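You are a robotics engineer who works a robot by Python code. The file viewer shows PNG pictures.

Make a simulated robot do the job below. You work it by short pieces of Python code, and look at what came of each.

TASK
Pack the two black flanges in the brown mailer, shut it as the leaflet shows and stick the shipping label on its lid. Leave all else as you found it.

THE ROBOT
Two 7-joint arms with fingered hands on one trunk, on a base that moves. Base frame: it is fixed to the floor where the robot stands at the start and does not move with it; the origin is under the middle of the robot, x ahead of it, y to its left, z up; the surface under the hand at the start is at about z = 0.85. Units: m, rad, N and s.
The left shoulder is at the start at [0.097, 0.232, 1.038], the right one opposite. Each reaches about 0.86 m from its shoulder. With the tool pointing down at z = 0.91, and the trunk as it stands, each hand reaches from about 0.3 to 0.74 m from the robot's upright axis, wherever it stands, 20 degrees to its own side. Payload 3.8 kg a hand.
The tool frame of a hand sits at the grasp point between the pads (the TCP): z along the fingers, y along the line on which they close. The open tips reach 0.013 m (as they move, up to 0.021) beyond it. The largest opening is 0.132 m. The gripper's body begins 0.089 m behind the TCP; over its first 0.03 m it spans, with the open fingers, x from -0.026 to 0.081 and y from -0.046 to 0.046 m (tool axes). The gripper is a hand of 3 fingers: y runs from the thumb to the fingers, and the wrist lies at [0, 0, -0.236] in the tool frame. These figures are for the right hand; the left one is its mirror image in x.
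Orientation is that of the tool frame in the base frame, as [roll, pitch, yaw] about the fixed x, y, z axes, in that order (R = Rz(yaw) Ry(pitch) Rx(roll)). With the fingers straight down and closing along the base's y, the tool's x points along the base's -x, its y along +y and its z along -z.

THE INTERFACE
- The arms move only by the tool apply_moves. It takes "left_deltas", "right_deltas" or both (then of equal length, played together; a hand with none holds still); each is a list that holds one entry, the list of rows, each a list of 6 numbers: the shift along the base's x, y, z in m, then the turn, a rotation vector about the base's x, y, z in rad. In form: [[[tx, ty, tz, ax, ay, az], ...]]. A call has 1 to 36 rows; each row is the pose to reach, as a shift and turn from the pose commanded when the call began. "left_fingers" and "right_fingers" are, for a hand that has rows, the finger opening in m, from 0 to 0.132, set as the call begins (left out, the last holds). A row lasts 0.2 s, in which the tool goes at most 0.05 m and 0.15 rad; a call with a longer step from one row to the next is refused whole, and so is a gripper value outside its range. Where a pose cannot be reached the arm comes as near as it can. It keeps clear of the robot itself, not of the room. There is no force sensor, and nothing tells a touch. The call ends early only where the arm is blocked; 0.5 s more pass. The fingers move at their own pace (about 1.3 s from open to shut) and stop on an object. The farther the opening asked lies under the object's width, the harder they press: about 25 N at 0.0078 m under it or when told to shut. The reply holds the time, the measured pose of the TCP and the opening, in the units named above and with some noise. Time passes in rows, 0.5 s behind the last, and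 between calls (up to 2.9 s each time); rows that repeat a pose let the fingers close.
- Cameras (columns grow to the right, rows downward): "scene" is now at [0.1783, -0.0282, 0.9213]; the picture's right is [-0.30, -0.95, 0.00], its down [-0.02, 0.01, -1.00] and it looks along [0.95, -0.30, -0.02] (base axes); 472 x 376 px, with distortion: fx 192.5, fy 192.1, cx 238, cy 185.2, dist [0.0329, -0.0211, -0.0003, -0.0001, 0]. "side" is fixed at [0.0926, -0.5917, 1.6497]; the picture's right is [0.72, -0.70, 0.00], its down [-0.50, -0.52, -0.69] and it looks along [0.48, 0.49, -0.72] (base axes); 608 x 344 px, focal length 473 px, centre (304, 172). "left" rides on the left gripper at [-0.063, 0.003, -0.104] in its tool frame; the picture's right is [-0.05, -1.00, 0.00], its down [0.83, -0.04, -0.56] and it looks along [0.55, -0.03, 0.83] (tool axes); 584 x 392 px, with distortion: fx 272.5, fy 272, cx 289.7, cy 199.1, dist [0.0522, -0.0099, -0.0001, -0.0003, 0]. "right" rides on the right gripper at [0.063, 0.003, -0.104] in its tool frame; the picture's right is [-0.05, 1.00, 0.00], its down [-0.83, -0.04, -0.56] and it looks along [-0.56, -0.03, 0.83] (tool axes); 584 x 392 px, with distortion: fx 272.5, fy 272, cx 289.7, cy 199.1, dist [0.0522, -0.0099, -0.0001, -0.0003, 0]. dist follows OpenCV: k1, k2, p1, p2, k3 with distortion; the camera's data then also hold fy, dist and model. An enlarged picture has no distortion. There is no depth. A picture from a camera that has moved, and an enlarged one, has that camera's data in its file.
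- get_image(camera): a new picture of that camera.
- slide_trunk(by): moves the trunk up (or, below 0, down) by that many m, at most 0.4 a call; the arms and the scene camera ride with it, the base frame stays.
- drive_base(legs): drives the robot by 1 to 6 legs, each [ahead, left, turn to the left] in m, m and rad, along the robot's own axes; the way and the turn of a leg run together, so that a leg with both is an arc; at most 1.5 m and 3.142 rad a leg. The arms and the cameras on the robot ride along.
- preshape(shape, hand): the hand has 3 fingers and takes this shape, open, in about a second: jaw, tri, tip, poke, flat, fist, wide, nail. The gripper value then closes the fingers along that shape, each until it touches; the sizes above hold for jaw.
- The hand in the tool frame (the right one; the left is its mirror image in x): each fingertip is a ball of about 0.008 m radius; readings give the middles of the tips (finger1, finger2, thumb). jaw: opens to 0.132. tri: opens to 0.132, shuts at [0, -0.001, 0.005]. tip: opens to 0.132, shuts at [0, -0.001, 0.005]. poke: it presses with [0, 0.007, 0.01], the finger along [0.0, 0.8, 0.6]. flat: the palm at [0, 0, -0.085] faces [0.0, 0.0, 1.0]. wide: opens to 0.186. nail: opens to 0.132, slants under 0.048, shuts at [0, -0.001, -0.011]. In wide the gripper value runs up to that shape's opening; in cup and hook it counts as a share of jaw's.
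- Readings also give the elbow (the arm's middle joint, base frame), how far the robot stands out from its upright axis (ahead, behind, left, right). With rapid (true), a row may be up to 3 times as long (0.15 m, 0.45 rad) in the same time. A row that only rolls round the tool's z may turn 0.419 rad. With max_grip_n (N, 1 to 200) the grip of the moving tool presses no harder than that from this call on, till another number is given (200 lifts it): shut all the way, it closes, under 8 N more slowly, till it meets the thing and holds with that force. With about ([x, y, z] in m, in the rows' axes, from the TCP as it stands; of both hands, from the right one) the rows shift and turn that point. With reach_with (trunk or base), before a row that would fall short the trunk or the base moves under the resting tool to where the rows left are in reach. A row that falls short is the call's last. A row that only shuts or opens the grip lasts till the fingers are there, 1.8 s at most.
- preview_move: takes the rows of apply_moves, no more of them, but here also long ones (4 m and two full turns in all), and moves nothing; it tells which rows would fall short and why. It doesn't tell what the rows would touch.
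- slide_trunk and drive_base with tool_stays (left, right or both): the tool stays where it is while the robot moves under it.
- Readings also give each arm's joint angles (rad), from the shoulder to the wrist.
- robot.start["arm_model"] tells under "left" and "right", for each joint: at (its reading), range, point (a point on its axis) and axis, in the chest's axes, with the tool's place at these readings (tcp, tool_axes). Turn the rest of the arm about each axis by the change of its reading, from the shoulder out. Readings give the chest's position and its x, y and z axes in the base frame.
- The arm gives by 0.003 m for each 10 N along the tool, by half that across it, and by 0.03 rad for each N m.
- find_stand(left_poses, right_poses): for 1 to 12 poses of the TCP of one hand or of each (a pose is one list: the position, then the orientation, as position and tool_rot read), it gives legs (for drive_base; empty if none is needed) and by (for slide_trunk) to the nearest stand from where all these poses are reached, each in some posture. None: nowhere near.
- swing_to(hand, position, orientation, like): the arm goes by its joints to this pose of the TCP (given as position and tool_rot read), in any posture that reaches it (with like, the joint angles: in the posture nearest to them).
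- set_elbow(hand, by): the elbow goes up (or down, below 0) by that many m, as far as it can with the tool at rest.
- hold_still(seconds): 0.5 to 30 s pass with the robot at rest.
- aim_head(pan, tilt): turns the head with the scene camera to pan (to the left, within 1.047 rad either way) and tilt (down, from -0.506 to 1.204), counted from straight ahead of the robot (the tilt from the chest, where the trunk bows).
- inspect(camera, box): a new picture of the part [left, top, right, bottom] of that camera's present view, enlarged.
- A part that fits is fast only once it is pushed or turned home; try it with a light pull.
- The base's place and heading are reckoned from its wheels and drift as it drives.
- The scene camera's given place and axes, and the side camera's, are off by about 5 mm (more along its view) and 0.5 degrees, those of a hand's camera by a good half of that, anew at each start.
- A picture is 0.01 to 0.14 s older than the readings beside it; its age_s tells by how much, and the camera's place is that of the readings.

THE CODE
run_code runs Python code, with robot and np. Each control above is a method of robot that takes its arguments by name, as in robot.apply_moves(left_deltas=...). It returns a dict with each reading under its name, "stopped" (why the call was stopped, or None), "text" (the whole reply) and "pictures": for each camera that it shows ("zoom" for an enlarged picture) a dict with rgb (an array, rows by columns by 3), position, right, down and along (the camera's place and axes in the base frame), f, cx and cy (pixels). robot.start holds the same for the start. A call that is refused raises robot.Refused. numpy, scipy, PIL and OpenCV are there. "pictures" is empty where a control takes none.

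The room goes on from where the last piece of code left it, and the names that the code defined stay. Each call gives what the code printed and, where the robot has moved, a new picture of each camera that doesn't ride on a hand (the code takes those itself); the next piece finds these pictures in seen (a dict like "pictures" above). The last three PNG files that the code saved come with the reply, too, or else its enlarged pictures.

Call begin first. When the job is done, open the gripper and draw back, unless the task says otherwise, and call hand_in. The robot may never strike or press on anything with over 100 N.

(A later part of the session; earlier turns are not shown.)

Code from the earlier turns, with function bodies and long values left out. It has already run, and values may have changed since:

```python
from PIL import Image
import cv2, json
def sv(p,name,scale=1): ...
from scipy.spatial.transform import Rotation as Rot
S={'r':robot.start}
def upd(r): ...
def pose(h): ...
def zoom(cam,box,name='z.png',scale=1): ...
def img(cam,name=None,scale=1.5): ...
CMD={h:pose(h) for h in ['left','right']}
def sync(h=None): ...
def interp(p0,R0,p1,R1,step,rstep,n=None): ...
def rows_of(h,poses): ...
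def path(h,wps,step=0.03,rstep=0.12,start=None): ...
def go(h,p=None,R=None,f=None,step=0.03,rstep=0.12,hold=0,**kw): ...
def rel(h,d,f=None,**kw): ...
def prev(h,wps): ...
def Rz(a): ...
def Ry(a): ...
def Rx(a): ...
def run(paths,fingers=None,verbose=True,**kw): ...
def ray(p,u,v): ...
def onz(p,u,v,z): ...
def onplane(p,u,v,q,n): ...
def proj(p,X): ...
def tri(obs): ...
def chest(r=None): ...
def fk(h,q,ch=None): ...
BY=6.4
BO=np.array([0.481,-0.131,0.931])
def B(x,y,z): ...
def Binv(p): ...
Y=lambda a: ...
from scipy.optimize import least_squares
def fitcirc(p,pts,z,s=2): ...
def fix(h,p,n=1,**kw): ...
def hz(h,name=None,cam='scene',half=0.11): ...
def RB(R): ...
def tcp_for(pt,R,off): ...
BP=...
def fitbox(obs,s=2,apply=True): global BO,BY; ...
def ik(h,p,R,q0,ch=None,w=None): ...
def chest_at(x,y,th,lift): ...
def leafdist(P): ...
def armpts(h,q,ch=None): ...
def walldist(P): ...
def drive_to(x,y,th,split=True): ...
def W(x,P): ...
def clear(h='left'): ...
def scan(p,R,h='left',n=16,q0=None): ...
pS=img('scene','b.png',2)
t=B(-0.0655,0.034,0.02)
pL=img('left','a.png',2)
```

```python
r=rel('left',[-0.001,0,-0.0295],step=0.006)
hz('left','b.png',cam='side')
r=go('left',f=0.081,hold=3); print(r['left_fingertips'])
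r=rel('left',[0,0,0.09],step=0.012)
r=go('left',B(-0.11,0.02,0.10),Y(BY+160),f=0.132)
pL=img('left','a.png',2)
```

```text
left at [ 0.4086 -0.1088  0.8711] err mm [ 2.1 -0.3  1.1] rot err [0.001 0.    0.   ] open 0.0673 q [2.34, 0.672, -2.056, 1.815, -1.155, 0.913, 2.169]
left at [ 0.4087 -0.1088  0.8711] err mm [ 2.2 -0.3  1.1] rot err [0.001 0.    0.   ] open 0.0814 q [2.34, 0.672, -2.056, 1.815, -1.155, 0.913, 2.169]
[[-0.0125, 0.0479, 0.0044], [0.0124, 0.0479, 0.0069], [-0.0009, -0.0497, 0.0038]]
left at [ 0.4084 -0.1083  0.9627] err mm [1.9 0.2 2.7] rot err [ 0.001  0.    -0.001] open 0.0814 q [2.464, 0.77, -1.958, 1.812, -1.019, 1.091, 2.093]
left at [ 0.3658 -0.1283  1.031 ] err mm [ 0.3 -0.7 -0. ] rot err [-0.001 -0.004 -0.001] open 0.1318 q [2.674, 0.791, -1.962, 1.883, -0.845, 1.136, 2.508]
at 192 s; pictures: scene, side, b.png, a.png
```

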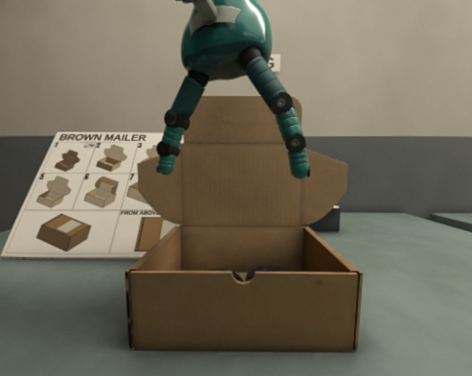

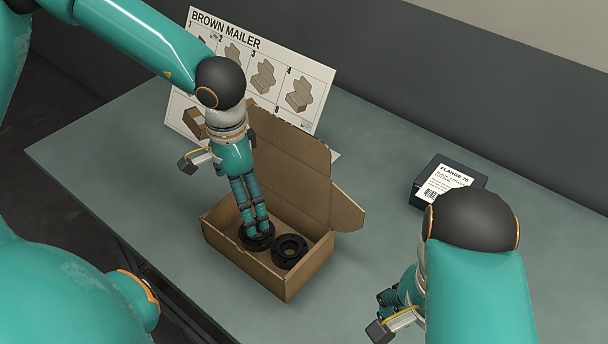

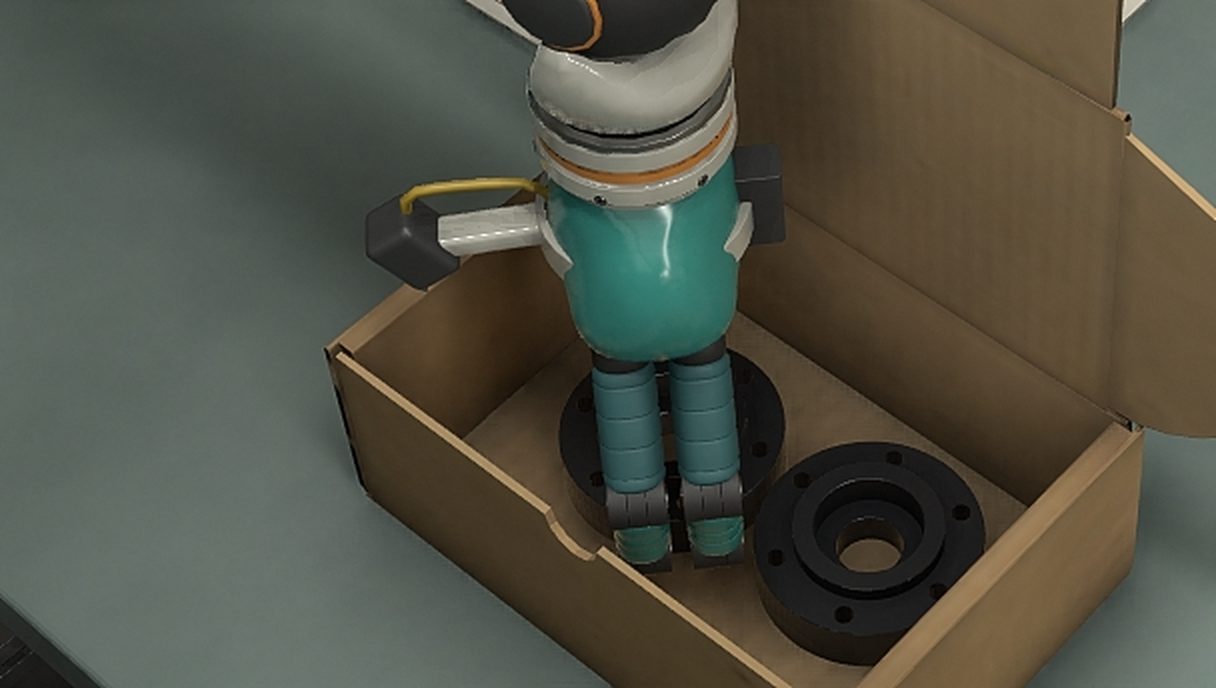

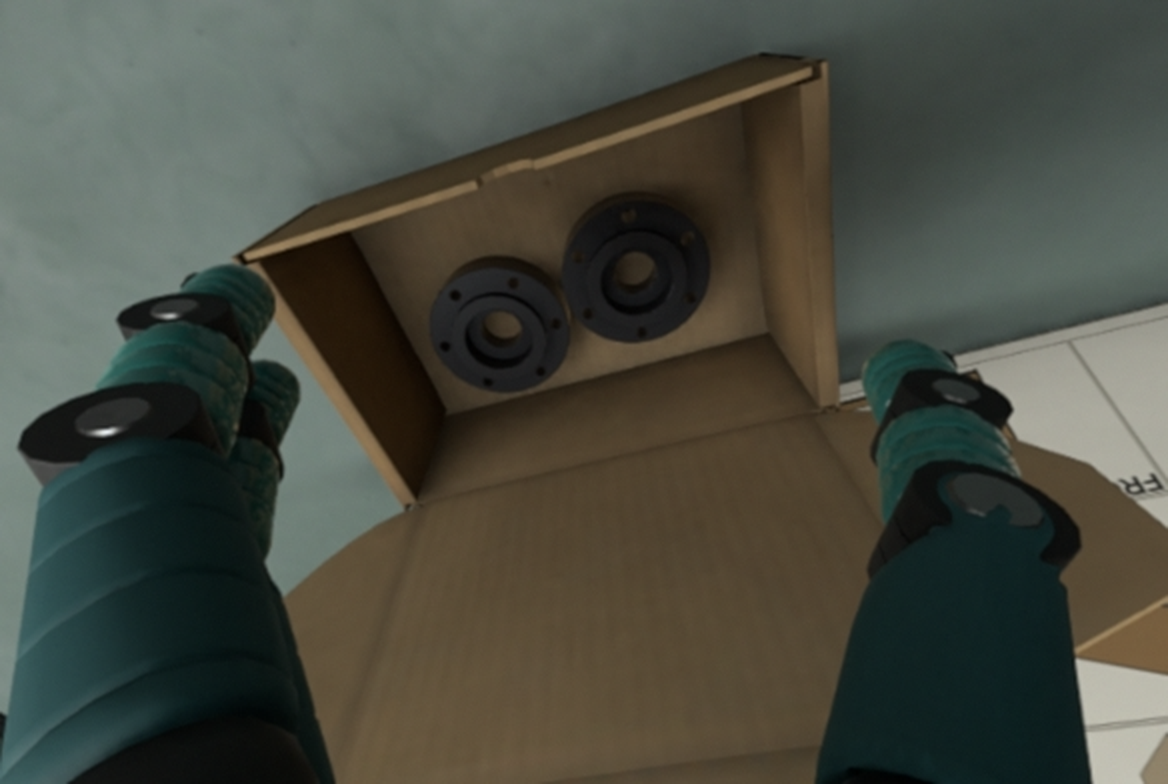

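```python
fitbox([(pL,'FRo',233,257),(pL,'BRo',404,509),(pL,'flBL',768,333),(pL,'flBR',447,414),(pL,'BLo',839,405),(pL,'FLo',829,61),(pL,'BLi',817,408)])
for hs in [[(513,283),(555,324),(541,371),(487,382),(444,346),(456,295)],[(628,215),(687,238),(692,298),(641,332),(588,315),(580,257)]]:
    c=fitcirc(pL,hs,0.871)[0]; print(c,Binv([c[0],c[1],0.87]))
r=go('left',B(-0.14,0.24,0.12),Y(BY+140))
pS=img('scene','b.png',2)
zS=zoom('scene',[120,85,370,360],'a.png',2.5)
```

```text
box [ 0.4779 -0.1336  6.9041] res [-0.1 -0.3 -0.  -1.2  0.2 -0.6  1.4 -0.4  0.3  1.1 -1.  -0.1  0.2  0.8]
[ 0.4329 -0.184   0.0313] [-0.05074698 -0.0446149  -0.061     ]
[ 0.4131 -0.107   0.0313] [-0.06114742  0.03420686 -0.061     ]
left at [0.3105 0.0893 1.0526] err mm [0.4 1.5 1.6] rot err [-0.006  0.004  0.001] open 0.1318 q [2.613, 1.545, -1.911, 2.203, -1.051, 1.464, 1.925]
at 194 s; pictures: scene, side, b.png, a.png
```

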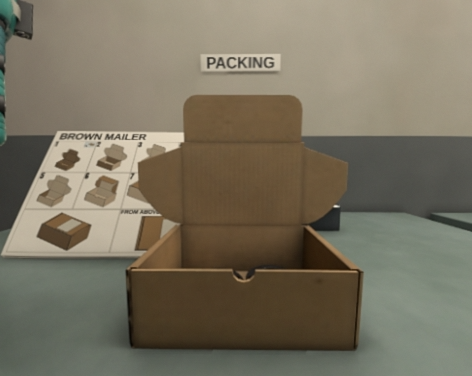

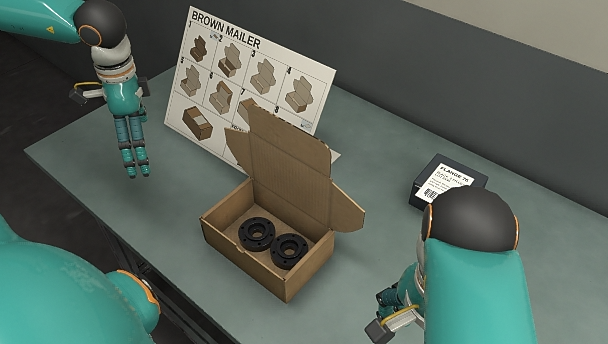

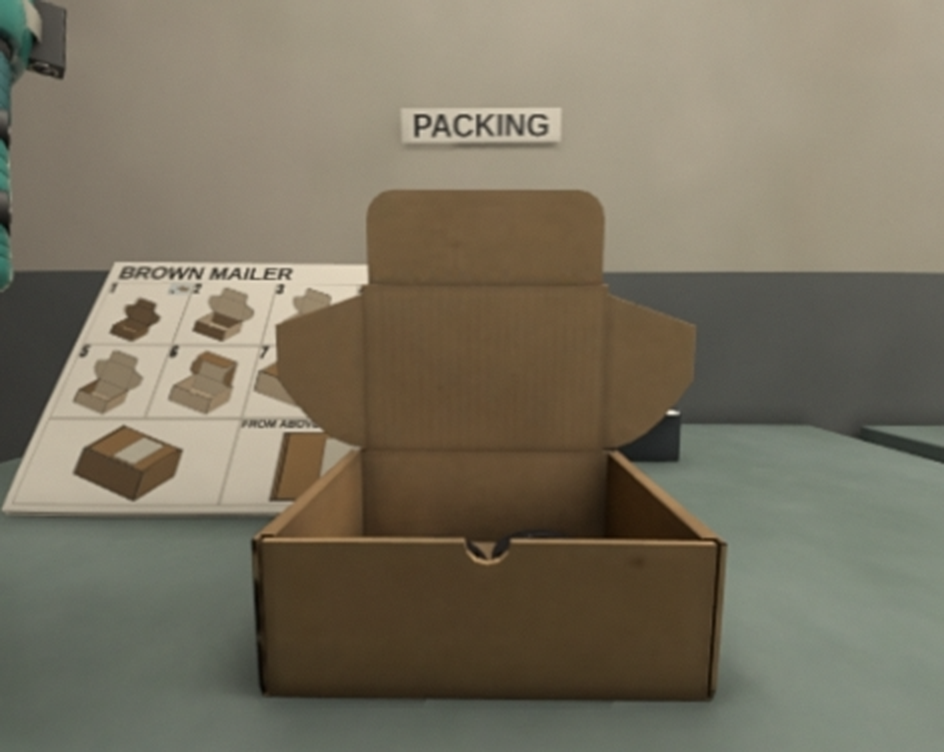

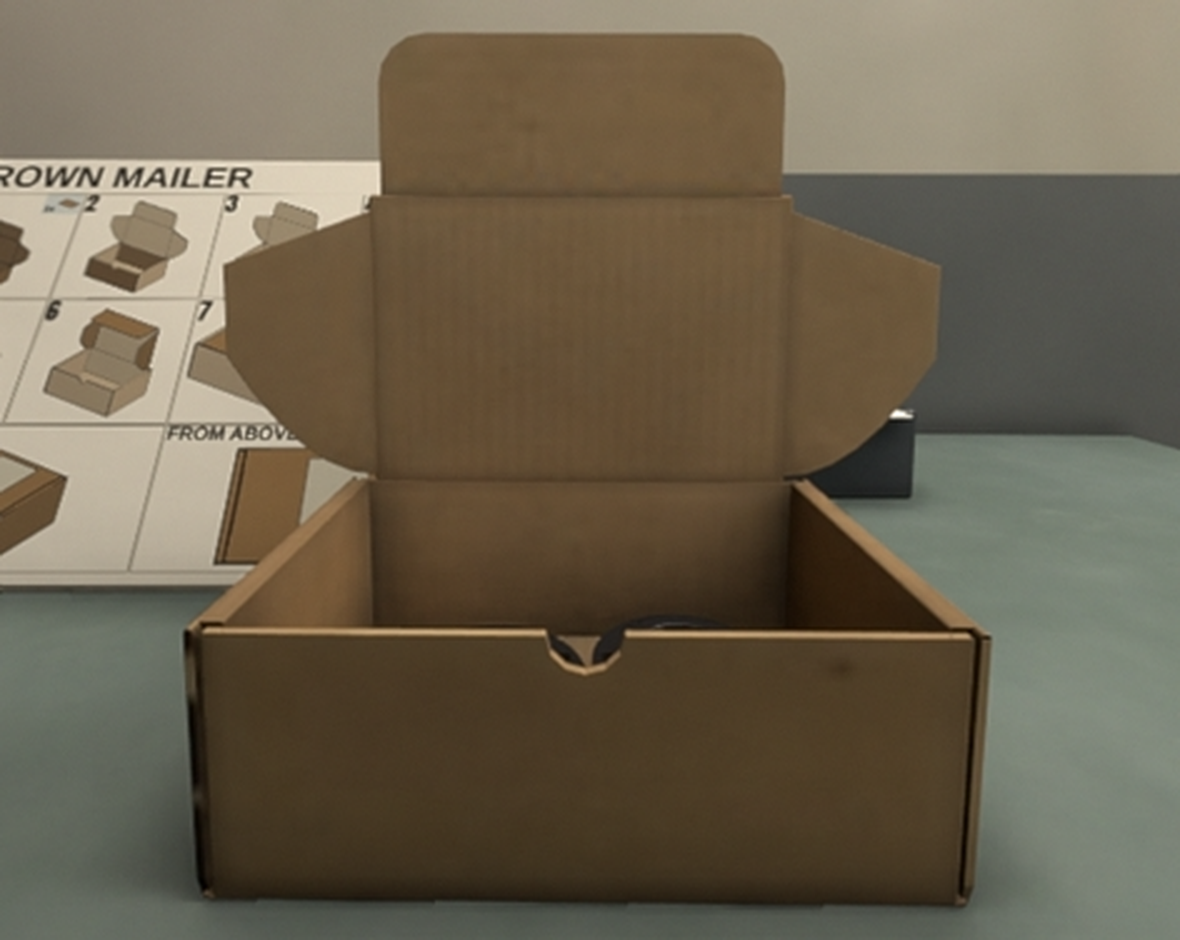

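```python
def calib(p,obs,s):
    def mk(x):
        q=dict(p); R=Rot.from_rotvec(x[3:]); q['position']=np.array(p['position'])+x[:3]
        for k in ['right','down','along']: q[k]=R.apply(p[k])
        return q
    o=least_squares(lambda x: np.concatenate([proj(mk(x),B(*BP[n]))[0]-np.array([u,v])/s for n,u,v in obs]+[x[:3]/0.01*0.5,x[3:]/0.01*0.5]),np.zeros(6))
    print(o.x.round(4),o.fun.round(1)); return mk(o.x),o.x
zSc,xS=calib(zS,[('FLo',184,630),('FRo',992,635),('FLb',197,895),('FRb',972,903),('BLi',371,480),('BRi',791,481)],2.5)
ex=Rz(BY).apply([1,0,0])
for n,(u,v) in dict(lidTL=(371,196),lidTR=(791,197),tuckL=(381,194),tuckR=(781,196),tuckTL=(379,80),tuckTop=(580,33),tuckTR=(785,80),fL0=(371,211),fL1=(224,264),fL2=(228,357),fL3=(285,428),fL4=(330,462),fL5=(371,474),fR0=(791,211),fR1=(941,266),fR2=(935,358),fR3=(870,436),fR4=(825,467),fR5=(791,476)).items():
    print(n,Binv(onplane(zSc,u/2.5,v/2.5,BO,ex)).round(4))
zD=zoom('side',[185,90,385,310],'a.png',2.5)
```

```text
[ 0.001  -0.0008 -0.0034 -0.0019 -0.0036  0.0112] [ 0.1 -0.6 -0.5 -0.2  0.8  0.7  0.2  0.9 -0.  -0.9 -0.9 -0.4  0.1 -0.
 -0.2 -0.1 -0.2  0.6]
lidTL [0.     0.0954 0.132 ]
lidTR [ 0.     -0.0973  0.1318]
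tuckL [0.     0.0908 0.1329]
tuckR [ 0.     -0.0927  0.1323]
tuckTL [0.     0.0904 0.1836]
tuckTop [ 0.     -0.0004  0.204 ]
tuckTR [ 0.     -0.0927  0.1836]
fL0 [-0.      0.0956  0.1252]
fL1 [0.     0.1648 0.1008]
fL2 [0.     0.1649 0.0572]
fL3 [0.     0.1392 0.0232]
fL4 [0.     0.1183 0.0068]
fL5 [0.     0.0987 0.001 ]
fR0 [ 0.     -0.0975  0.1255]
fR1 [ 0.     -0.1673  0.1006]
fR2 [ 0.     -0.1669  0.0579]
fR3 [ 0.     -0.1384  0.0207]
fR4 [ 0.     -0.1178  0.0056]
fR5 [ 0.     -0.1018  0.0011]
at 194 s; pictures: a.png
```

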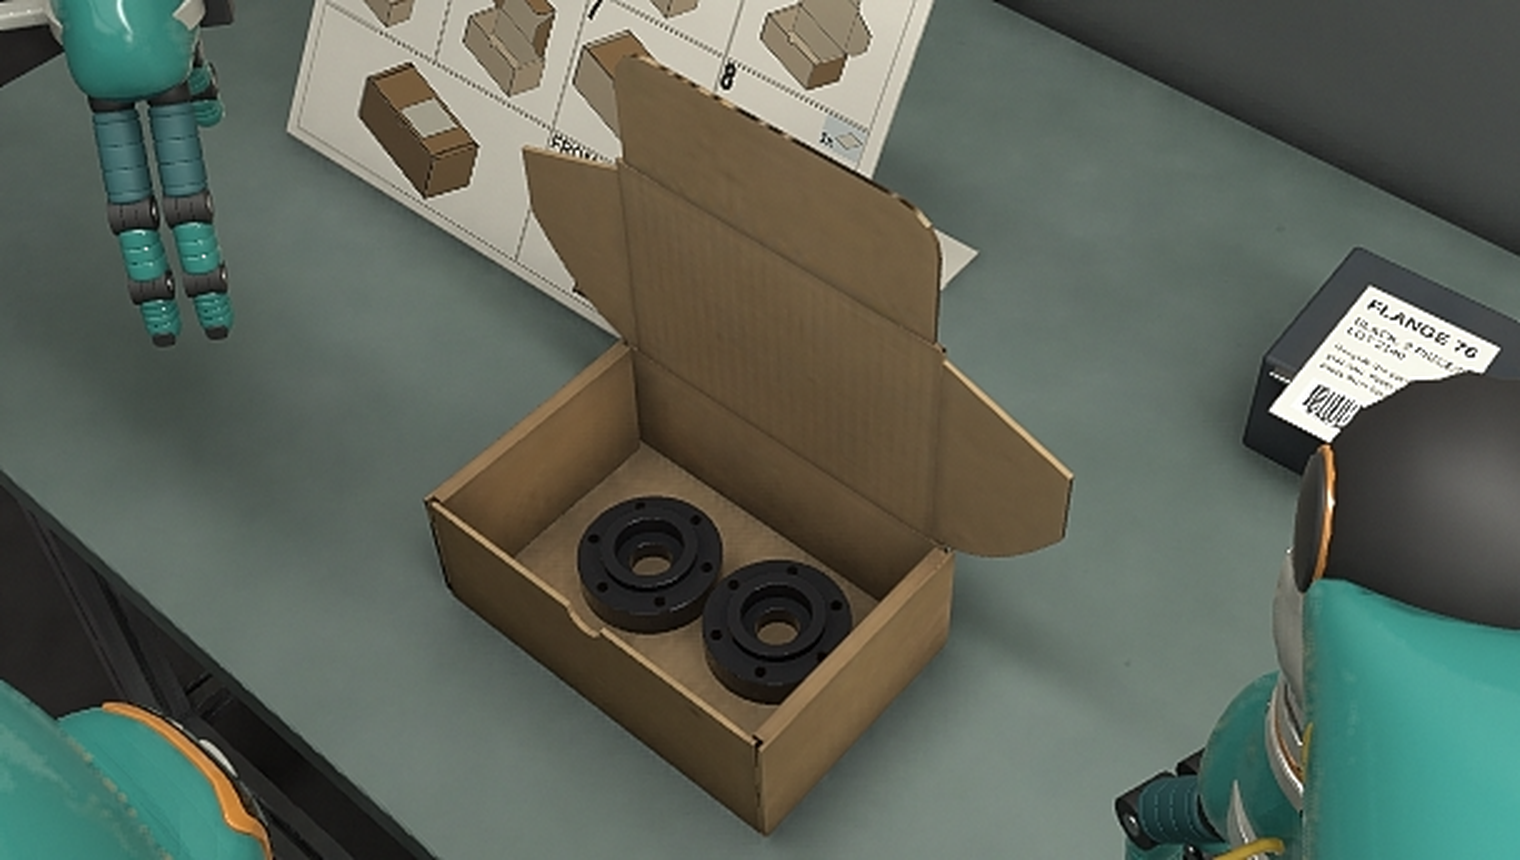

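```python
zDc,xD=calib(zD,[('FLo',424,499),('FRo',763,748),('FRb',768,835),('FLb',449,590),('flBL',641,440),('BRo',953,553)],2.5)
YC=-0.001; HW=0.0965; LL=0.132; TLn=0.072
def lidR(al): return Ry(-al)       # box frame, al=0 upright, 90 shut
def lidpt(al,x,y,s): return lidR(al).apply([x,y,s])
FO=[(0,0),(0.0056,0.021),(0.021,0.042),(0.057,0.070),(0.1007,0.070),(0.125,0)]
def flap_pt(al,sg,be,s,d,gap=0):
    b=np.radians(be); u=np.array([-np.sin(b),sg*np.cos(b),0]); n=np.array([np.cos(b),sg*np.sin(b),0])
    return lidR(al).apply(np.array([0,YC+sg*HW,s])+d*u+gap*n)
def tuck_pt(al,ga,y,d,gap=0):
    g=np.radians(ga); u=np.array([-np.sin(g),0,np.cos(g)]); n=np.array([np.cos(g),0,np.sin(g)])
    return lidR(al).apply(np.array([0,YC+y,LL])+d*u+gap*n)
def model(al,bl,br,ga):
    L=[[lidpt(al,0,YC+a*HW,s) for a,s in [(1,0),(1,LL),(-1,LL),(-1,0)]]]
    for sg,be in [(1,bl),(-1,br)]: L.append([flap_pt(al,sg,be,s,d) for s,d in FO])
    L.append([tuck_pt(al,ga,y,d) for y,d in [(0.092,0),(0.092,0.055),(0.086,0.067),(0.075,0.072),(-0.075,0.072),(-0.086,0.067),(-0.092,0.055),(-0.092,0)]])
    L.append([np.array(BP[k]) for k in ['BLo','FLo','FRo','BRo']])
    return L
def corr(p,x):
    q=dict(p); R=Rot.from_rotvec(x[3:]); q['position']=np.array(p['position'])+x[:3]
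    for k in ['right','down','along']: q[k]=R.apply(p[k])
    return q
def over(p,ang,name,s=2):
    im=cv2.resize(np.asarray(p['rgb']).astype(np.uint8),None,fx=s,fy=s,interpolation=cv2.INTER_CUBIC)
    if ang is not None:
        for L in model(*ang):
            P=np.concatenate([np.linspace(a,b,6) for a,b in zip(L[:-1],L[1:])])
            uv=proj(p,np.array([B(*x) for x in P]))*s
            cv2.polylines(im,[(uv*16).astype(np.int32)],False,(255,255,0),1,cv2.LINE_AA,4)
    Image.fromarray(im).save(name)
def look(ang=None):
    a=corr(robot.inspect(camera='scene',box=[110,80,380,330])['pictures']['zoom'],xS); over(a,ang,'a.png',2.5)
    b=corr(robot.inspect(camera='side',box=[185,90,385,310])['pictures']['zoom'],xD); over(b,ang,'b.png',2.5)
    return a,b
def lean(v):
    v=np.array(v,float); v/=np.linalg.norm(v); ax=np.cross([0,0,1],v); s=np.linalg.norm(ax)
    return Rot.from_rotvec(ax/s*np.arccos(v[2])) if s>1e-9 else Rot.identity()
TIP=np.array([0,0.0247,0.016])
def flap_pose(sg,be,al=0,s=0.082,d=0.048,extra=0):
    b=np.radians(be); n=np.array([np.cos(b),sg*np.sin(b),0])
    a=np.array([np.interp(be,[0,90,135],[0.15,-0.05,-0.45]),sg*np.interp(be,[0,90,135],[0.4,0.55,0.5]),1])
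    R=lean(a)*Y(20 if sg<0 else 160)
    gap=0.011+0.012*abs(R.apply([1,0,0])@lidR(al).apply(n))+extra
    c=flap_pt(al,sg,be,s,d,gap); R=RB(R)
    return tcp_for(B(*c),R,TIP),R
for h,sg in [('left',1),('right',-1)]:
    p0,R0=flap_pose(sg,0,extra=0.012)
    prev(h,[(B(-0.08,sg*0.26,0.15),R0),(p0+Rz(BY).apply([0,sg*0.08,0.02]),R0),(p0,R0)]+[flap_pose(sg,b) for b in [0,30,60,90,110,135]])
over(zDc,(0,0,0,0),'a.png',2.5)
```

```text
[-0.0094  0.0133  0.0047 -0.0136  0.0024  0.0058] [ 0.4 -0.5  0.2  0.4 -0.5  0.4 -0.2  0.6  0.5  0.2 -0.4 -1.1 -0.5  0.7
  0.2 -0.7  0.1  0.3]
every row is in reach
left fingertips at the last pose, as now bent (base frame): [[0.393, -0.104, 1.031], [0.414, -0.107, 1.042], [0.446, 0.032, 0.998]]
every row is in reach
right fingertips at the last pose, as now bent (base frame): [[0.419, -0.213, 1.02], [0.439, -0.205, 1.032], [0.467, -0.273, 1.006]]
at 194 s; pictures: scene, side, a.png
```

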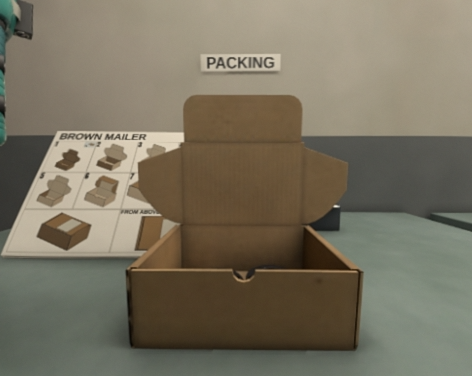

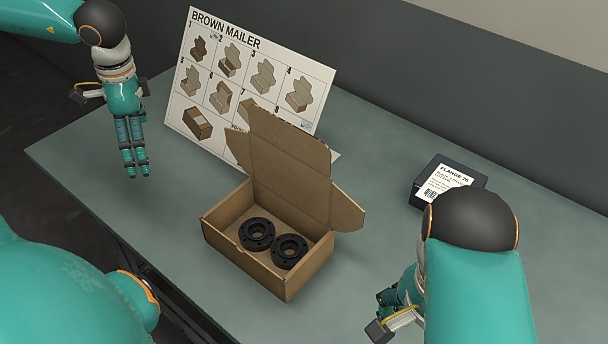

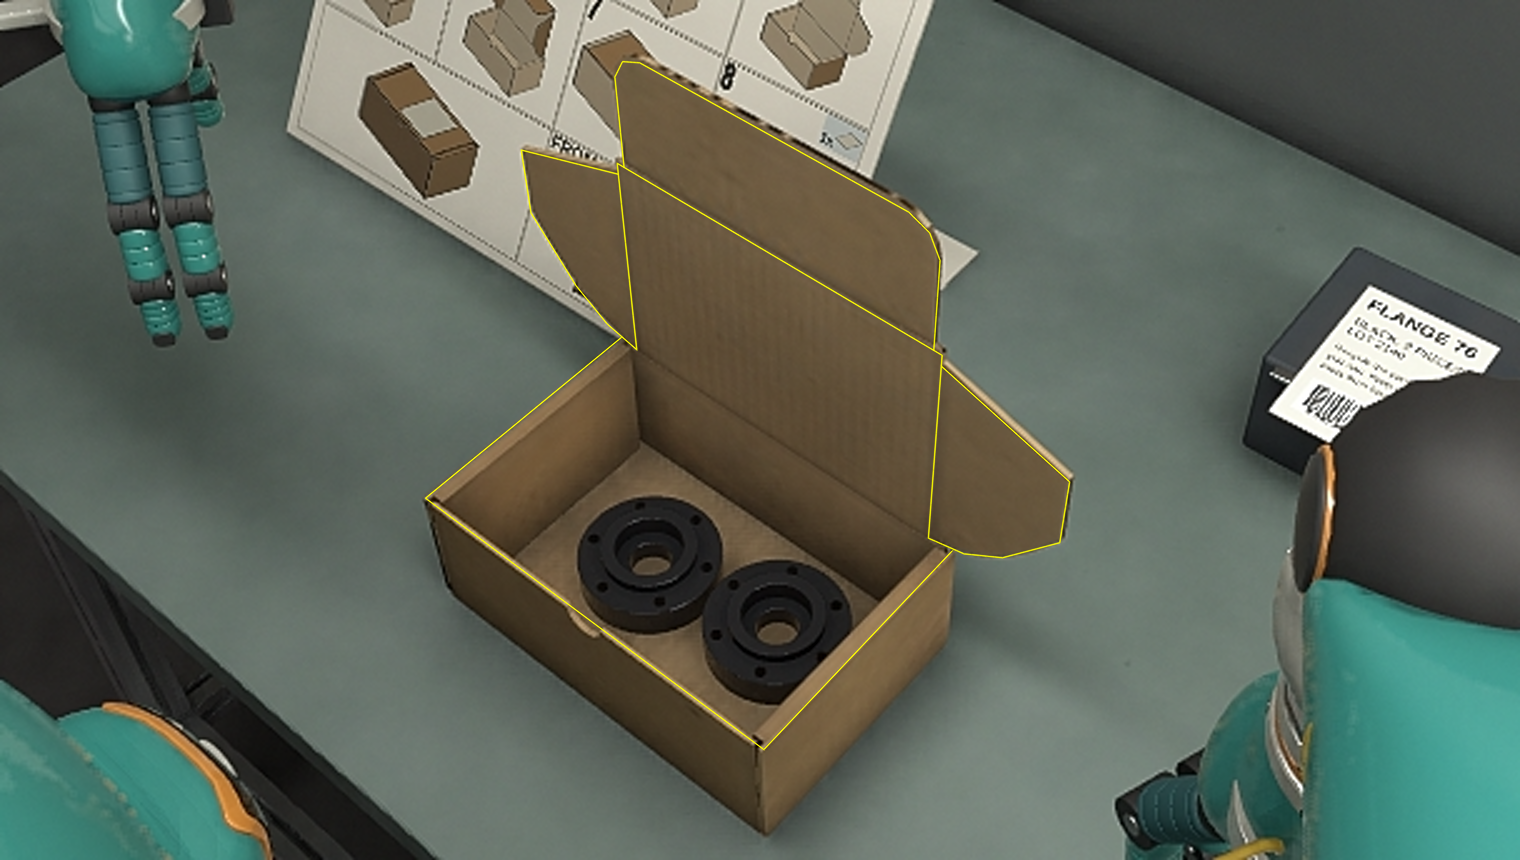

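```python
for h in ['left','right']:
    r=upd(robot.preshape(shape='flat',hand=h)); print(r[h+'_fingertips'])
P={}
for h,sg in [('left',1),('right',-1)]:
    p0,R0=flap_pose(sg,0,extra=0.012)
    P[h]=path(h,[(B(-0.08,sg*0.27,0.14),R0),(p0+Rz(BY).apply([0,sg*0.07,0.02]),R0)],step=0.025)
r=run(P)
P={}
for h,sg in [('left',1),('right',-1)]:
    P[h]=path(h,[flap_pose(sg,0,extra=0.008)],step=0.015)
r=run(P)
print(r['left_fingertips'],r['right_fingertips'])
look((0,0,0,0))
```

```text
[[-0.0118, 0.0227, 0.016], [0.0126, 0.0237, 0.0156], [-0.0004, 0.0204, 0.002]]
[[0.0114, 0.0233, 0.016], [-0.012, 0.0235, 0.0163], [0.0001, 0.0207, 0.0015]]
left at [0.4933 0.1107 1.0393] err mm [0.4 0.  1.3] rot err [-0.001  0.     0.002] open 0.0 q [2.286, 1.21, -1.929, 1.265, -0.674, 1.461, 1.592]
right at [ 0.5483 -0.3674  1.0377] err mm [-2.7  1.9 -0.3] rot err [ 0.002  0.005 -0.003] open 0.0001 q [1.953, 1.227, -1.356, 1.253, -0.962, 1.641, 1.731]
left at [0.4985 0.0401 1.0193] err mm [ 1.2 -0.6  1.3] rot err [ 0.001  0.001 -0.001] open 0.0 q [2.286, 1.105, -1.932, 1.346, -0.658, 1.326, 1.71]
right at [ 0.5392 -0.2978  1.018 ] err mm [ 0.6  2.5 -0. ] rot err [ 0.     0.001 -0.004] open 0.0001 q [1.948, 1.129, -1.356, 1.34, -0.983, 1.529, 1.876]
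[[-0.0118, 0.0227, 0.016], [0.0126, 0.0237, 0.0156], [0.0003, 0.022, 0.002]] [[0.0122, 0.0237, 0.0155], [-0.0116, 0.0242, 0.0164], [0.0001, 0.0207, 0.0015]]
at 203 s; pictures: scene, side, a.png, b.png
```

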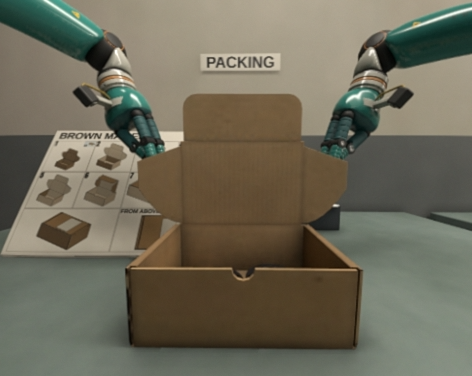

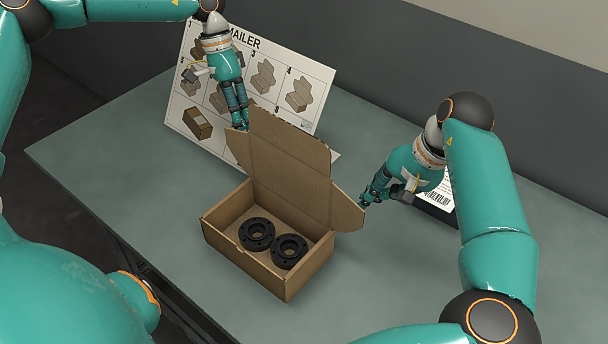

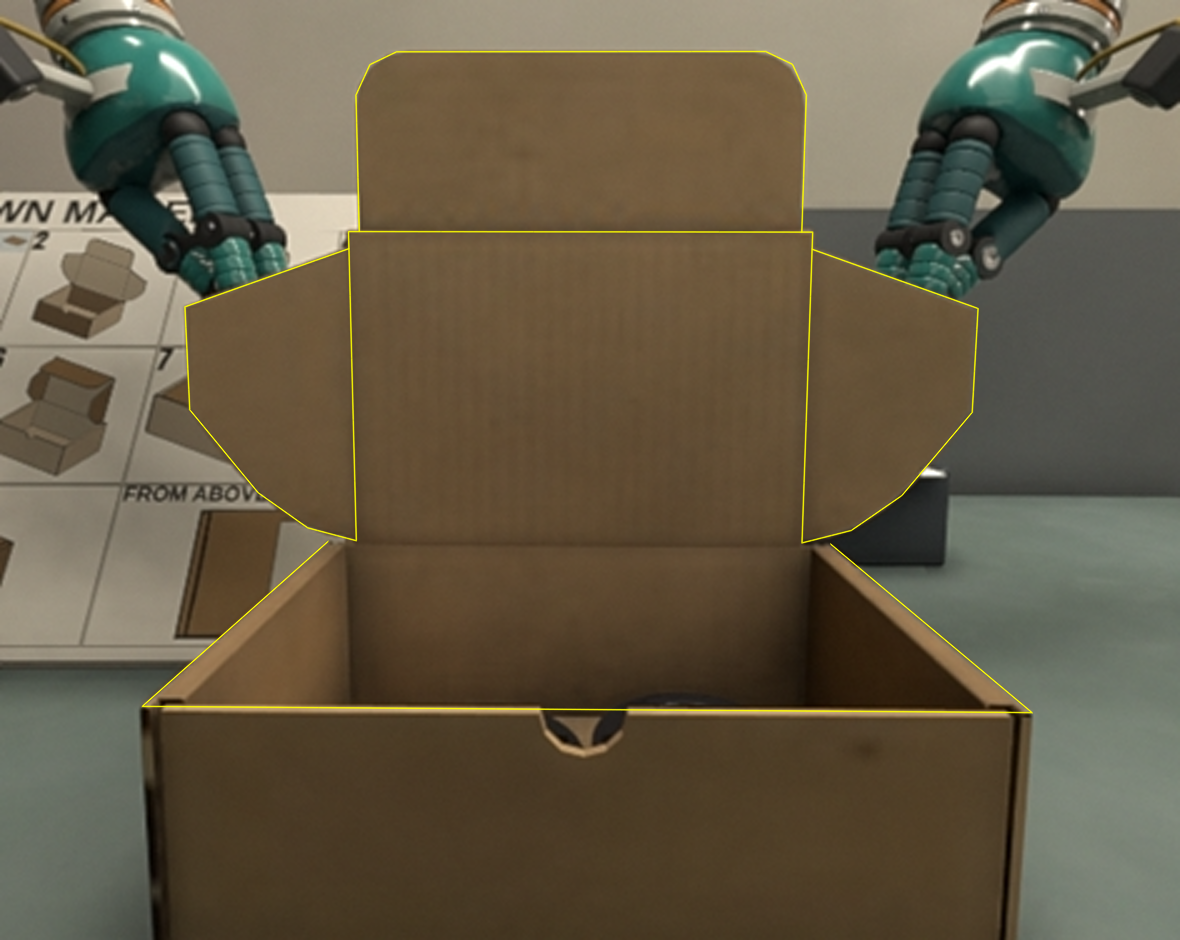

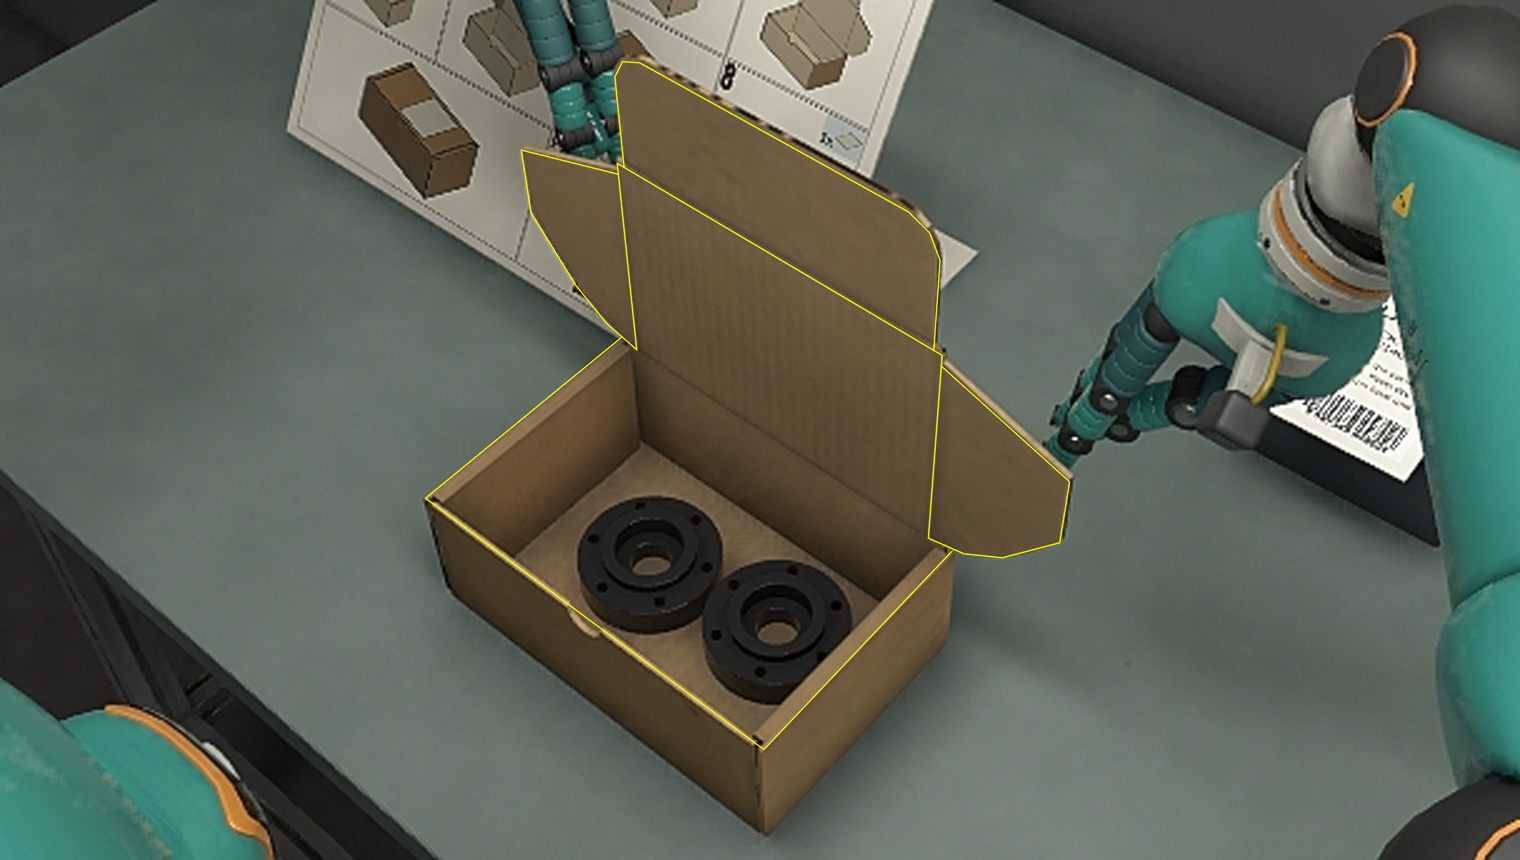

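```python
HS=[('left',1),('right',-1)]
r=run({h:[flap_pose(sg,b) for b in np.arange(0,46,5)] for h,sg in HS})
a,b=look((0,45,45,0))
```

```text
left at [0.4449 0.0321 1.0195] err mm [ 0.7 -0.1  2.4] rot err [ 0.001  0.005 -0.001] open 0.0 q [2.347, 1.323, -1.937, 1.723, -0.74, 1.121, 1.829]
right at [ 0.4837 -0.302   1.0168] err mm [-1.3  2.7 -0.3] rot err [-0.     0.002 -0.004] open 0.0001 q [1.894, 1.351, -1.309, 1.731, -0.995, 1.328, 2.002]
at 205 s; pictures: scene, side, a.png, b.png
```

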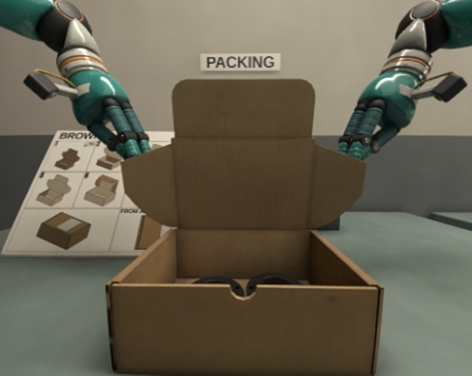

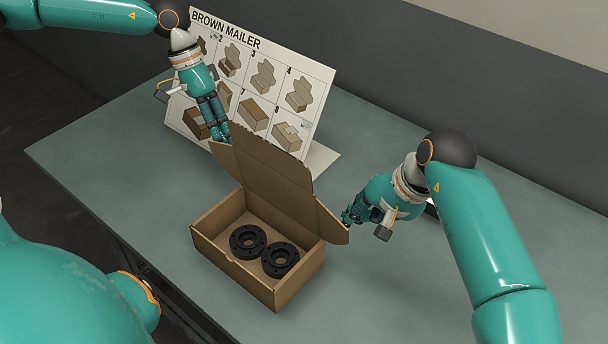

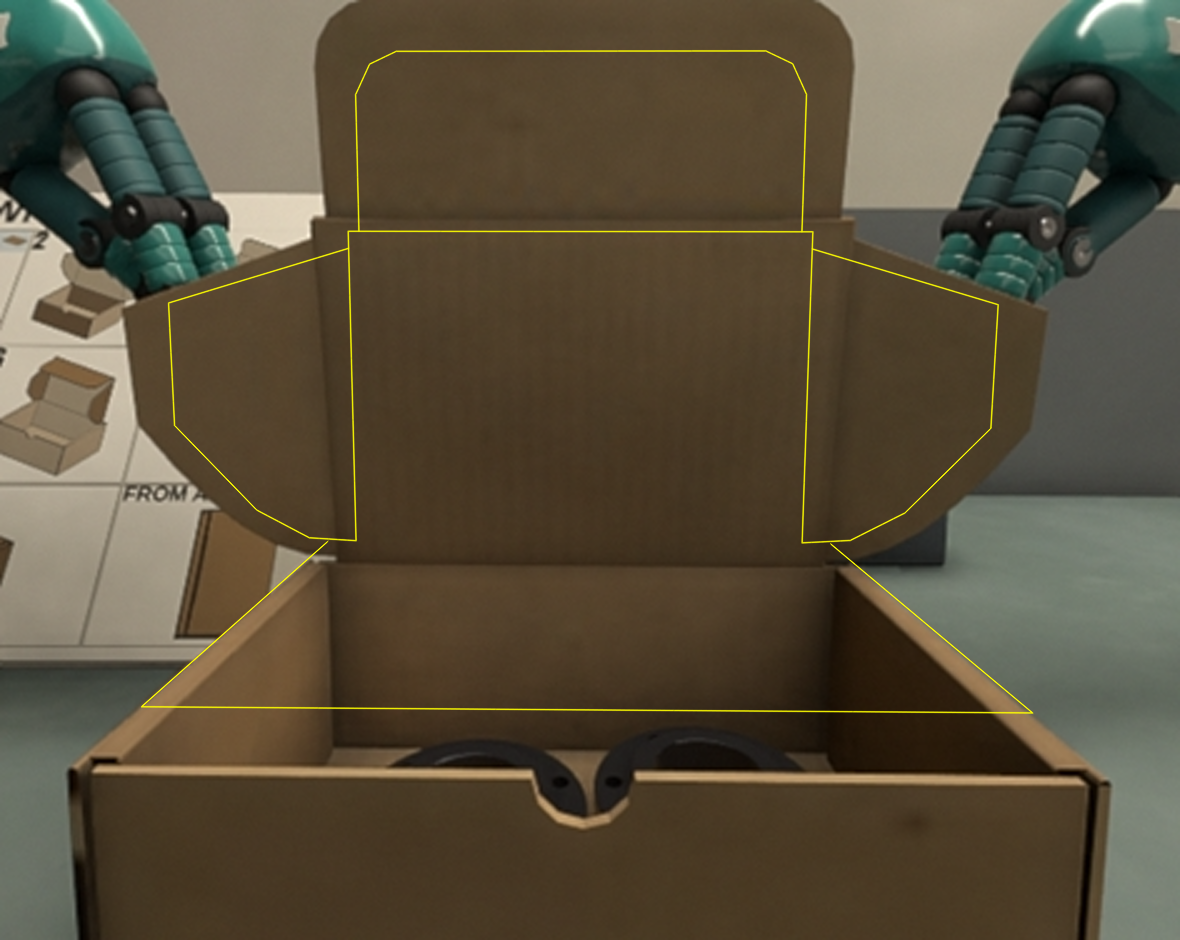

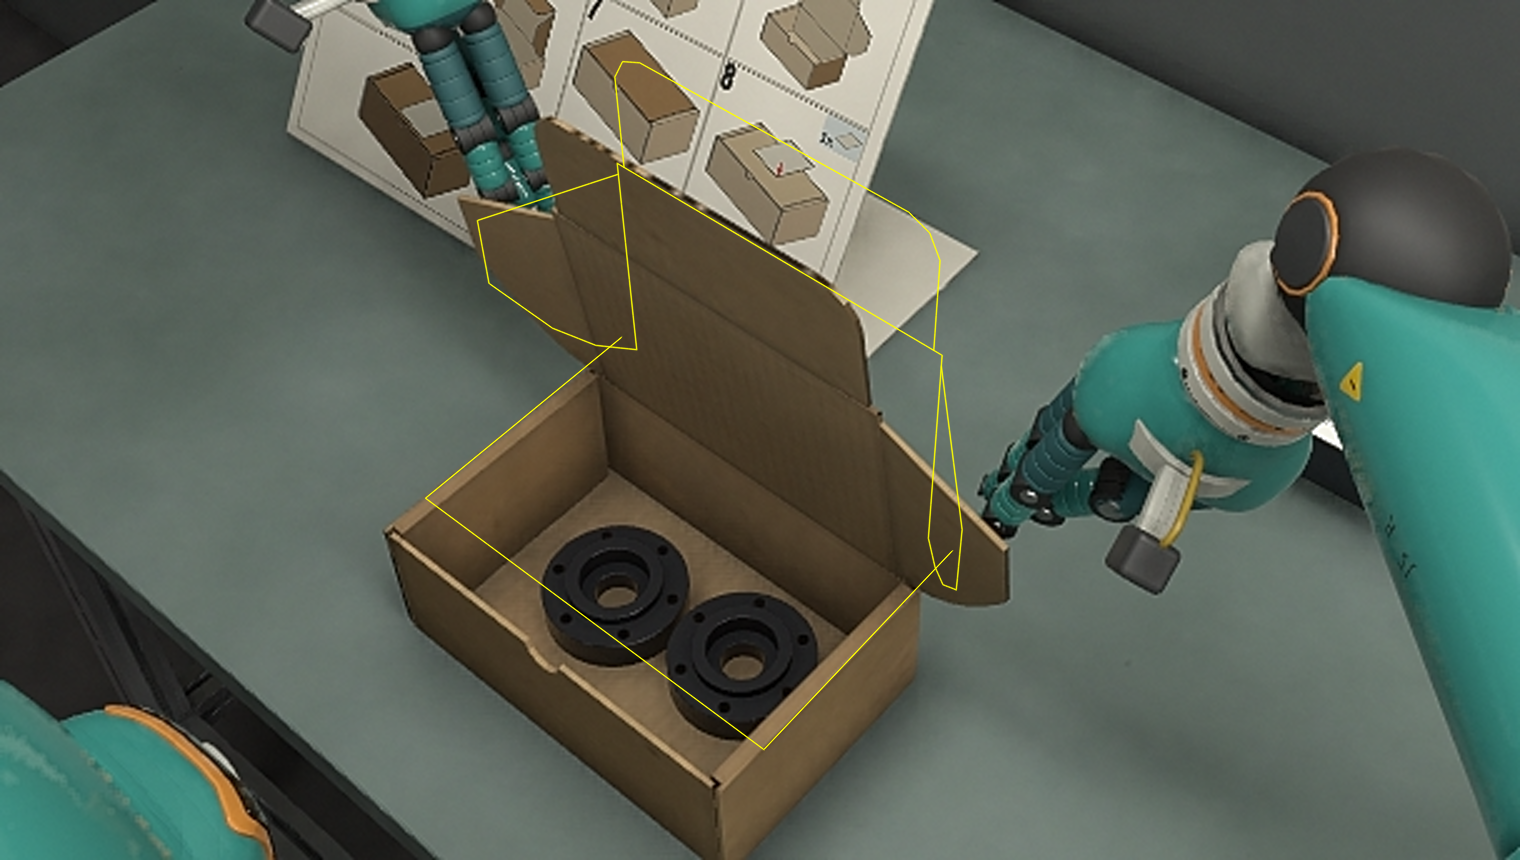

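```python
r=run({h:path(h,[flap_pose(sg,20,extra=0.005)],step=0.01) for h,sg in HS})
r=run({h:path(h,[(CMD[h][0]+Rz(BY).apply([0,sg*0.06,0.02]),None)],step=0.02) for h,sg in HS})
a=corr(robot.inspect(camera='scene',box=[90,70,400,376])['pictures']['zoom'],xS); sv(a,'a.png',2.5)
b=corr(robot.inspect(camera='side',box=[175,100,385,330])['pictures']['zoom'],xD); sv(b,'b.png',2.5)
```

```text
left at [0.4744 0.0456 1.0167] err mm [ 1.   1.8 -0.9] rot err [-0.006 -0.001  0.004] open 0.0 q [2.3, 1.225, -1.922, 1.524, -0.7, 1.236, 1.752]
right at [ 0.5156 -0.3064  1.0177] err mm [-0.5  2.6  0.1] rot err [ 0.005 -0.002 -0.001] open 0.0001 q [1.911, 1.248, -1.321, 1.531, -0.988, 1.44, 1.925]
left at [0.4685 0.1054 1.0383] err mm [2.4 2.  0.7] rot err [-0.006 -0.001  0.004] open 0.0 q [2.299, 1.314, -1.934, 1.452, -0.693, 1.349, 1.639]
right at [ 0.5235 -0.366   1.0385] err mm [0.2 2.6 0.9] rot err [ 0.004 -0.001 -0.002] open 0.0001 q [1.883, 1.332, -1.297, 1.454, -0.963, 1.543, 1.798]
at 209 s; pictures: scene, side, a.png, b.png
```

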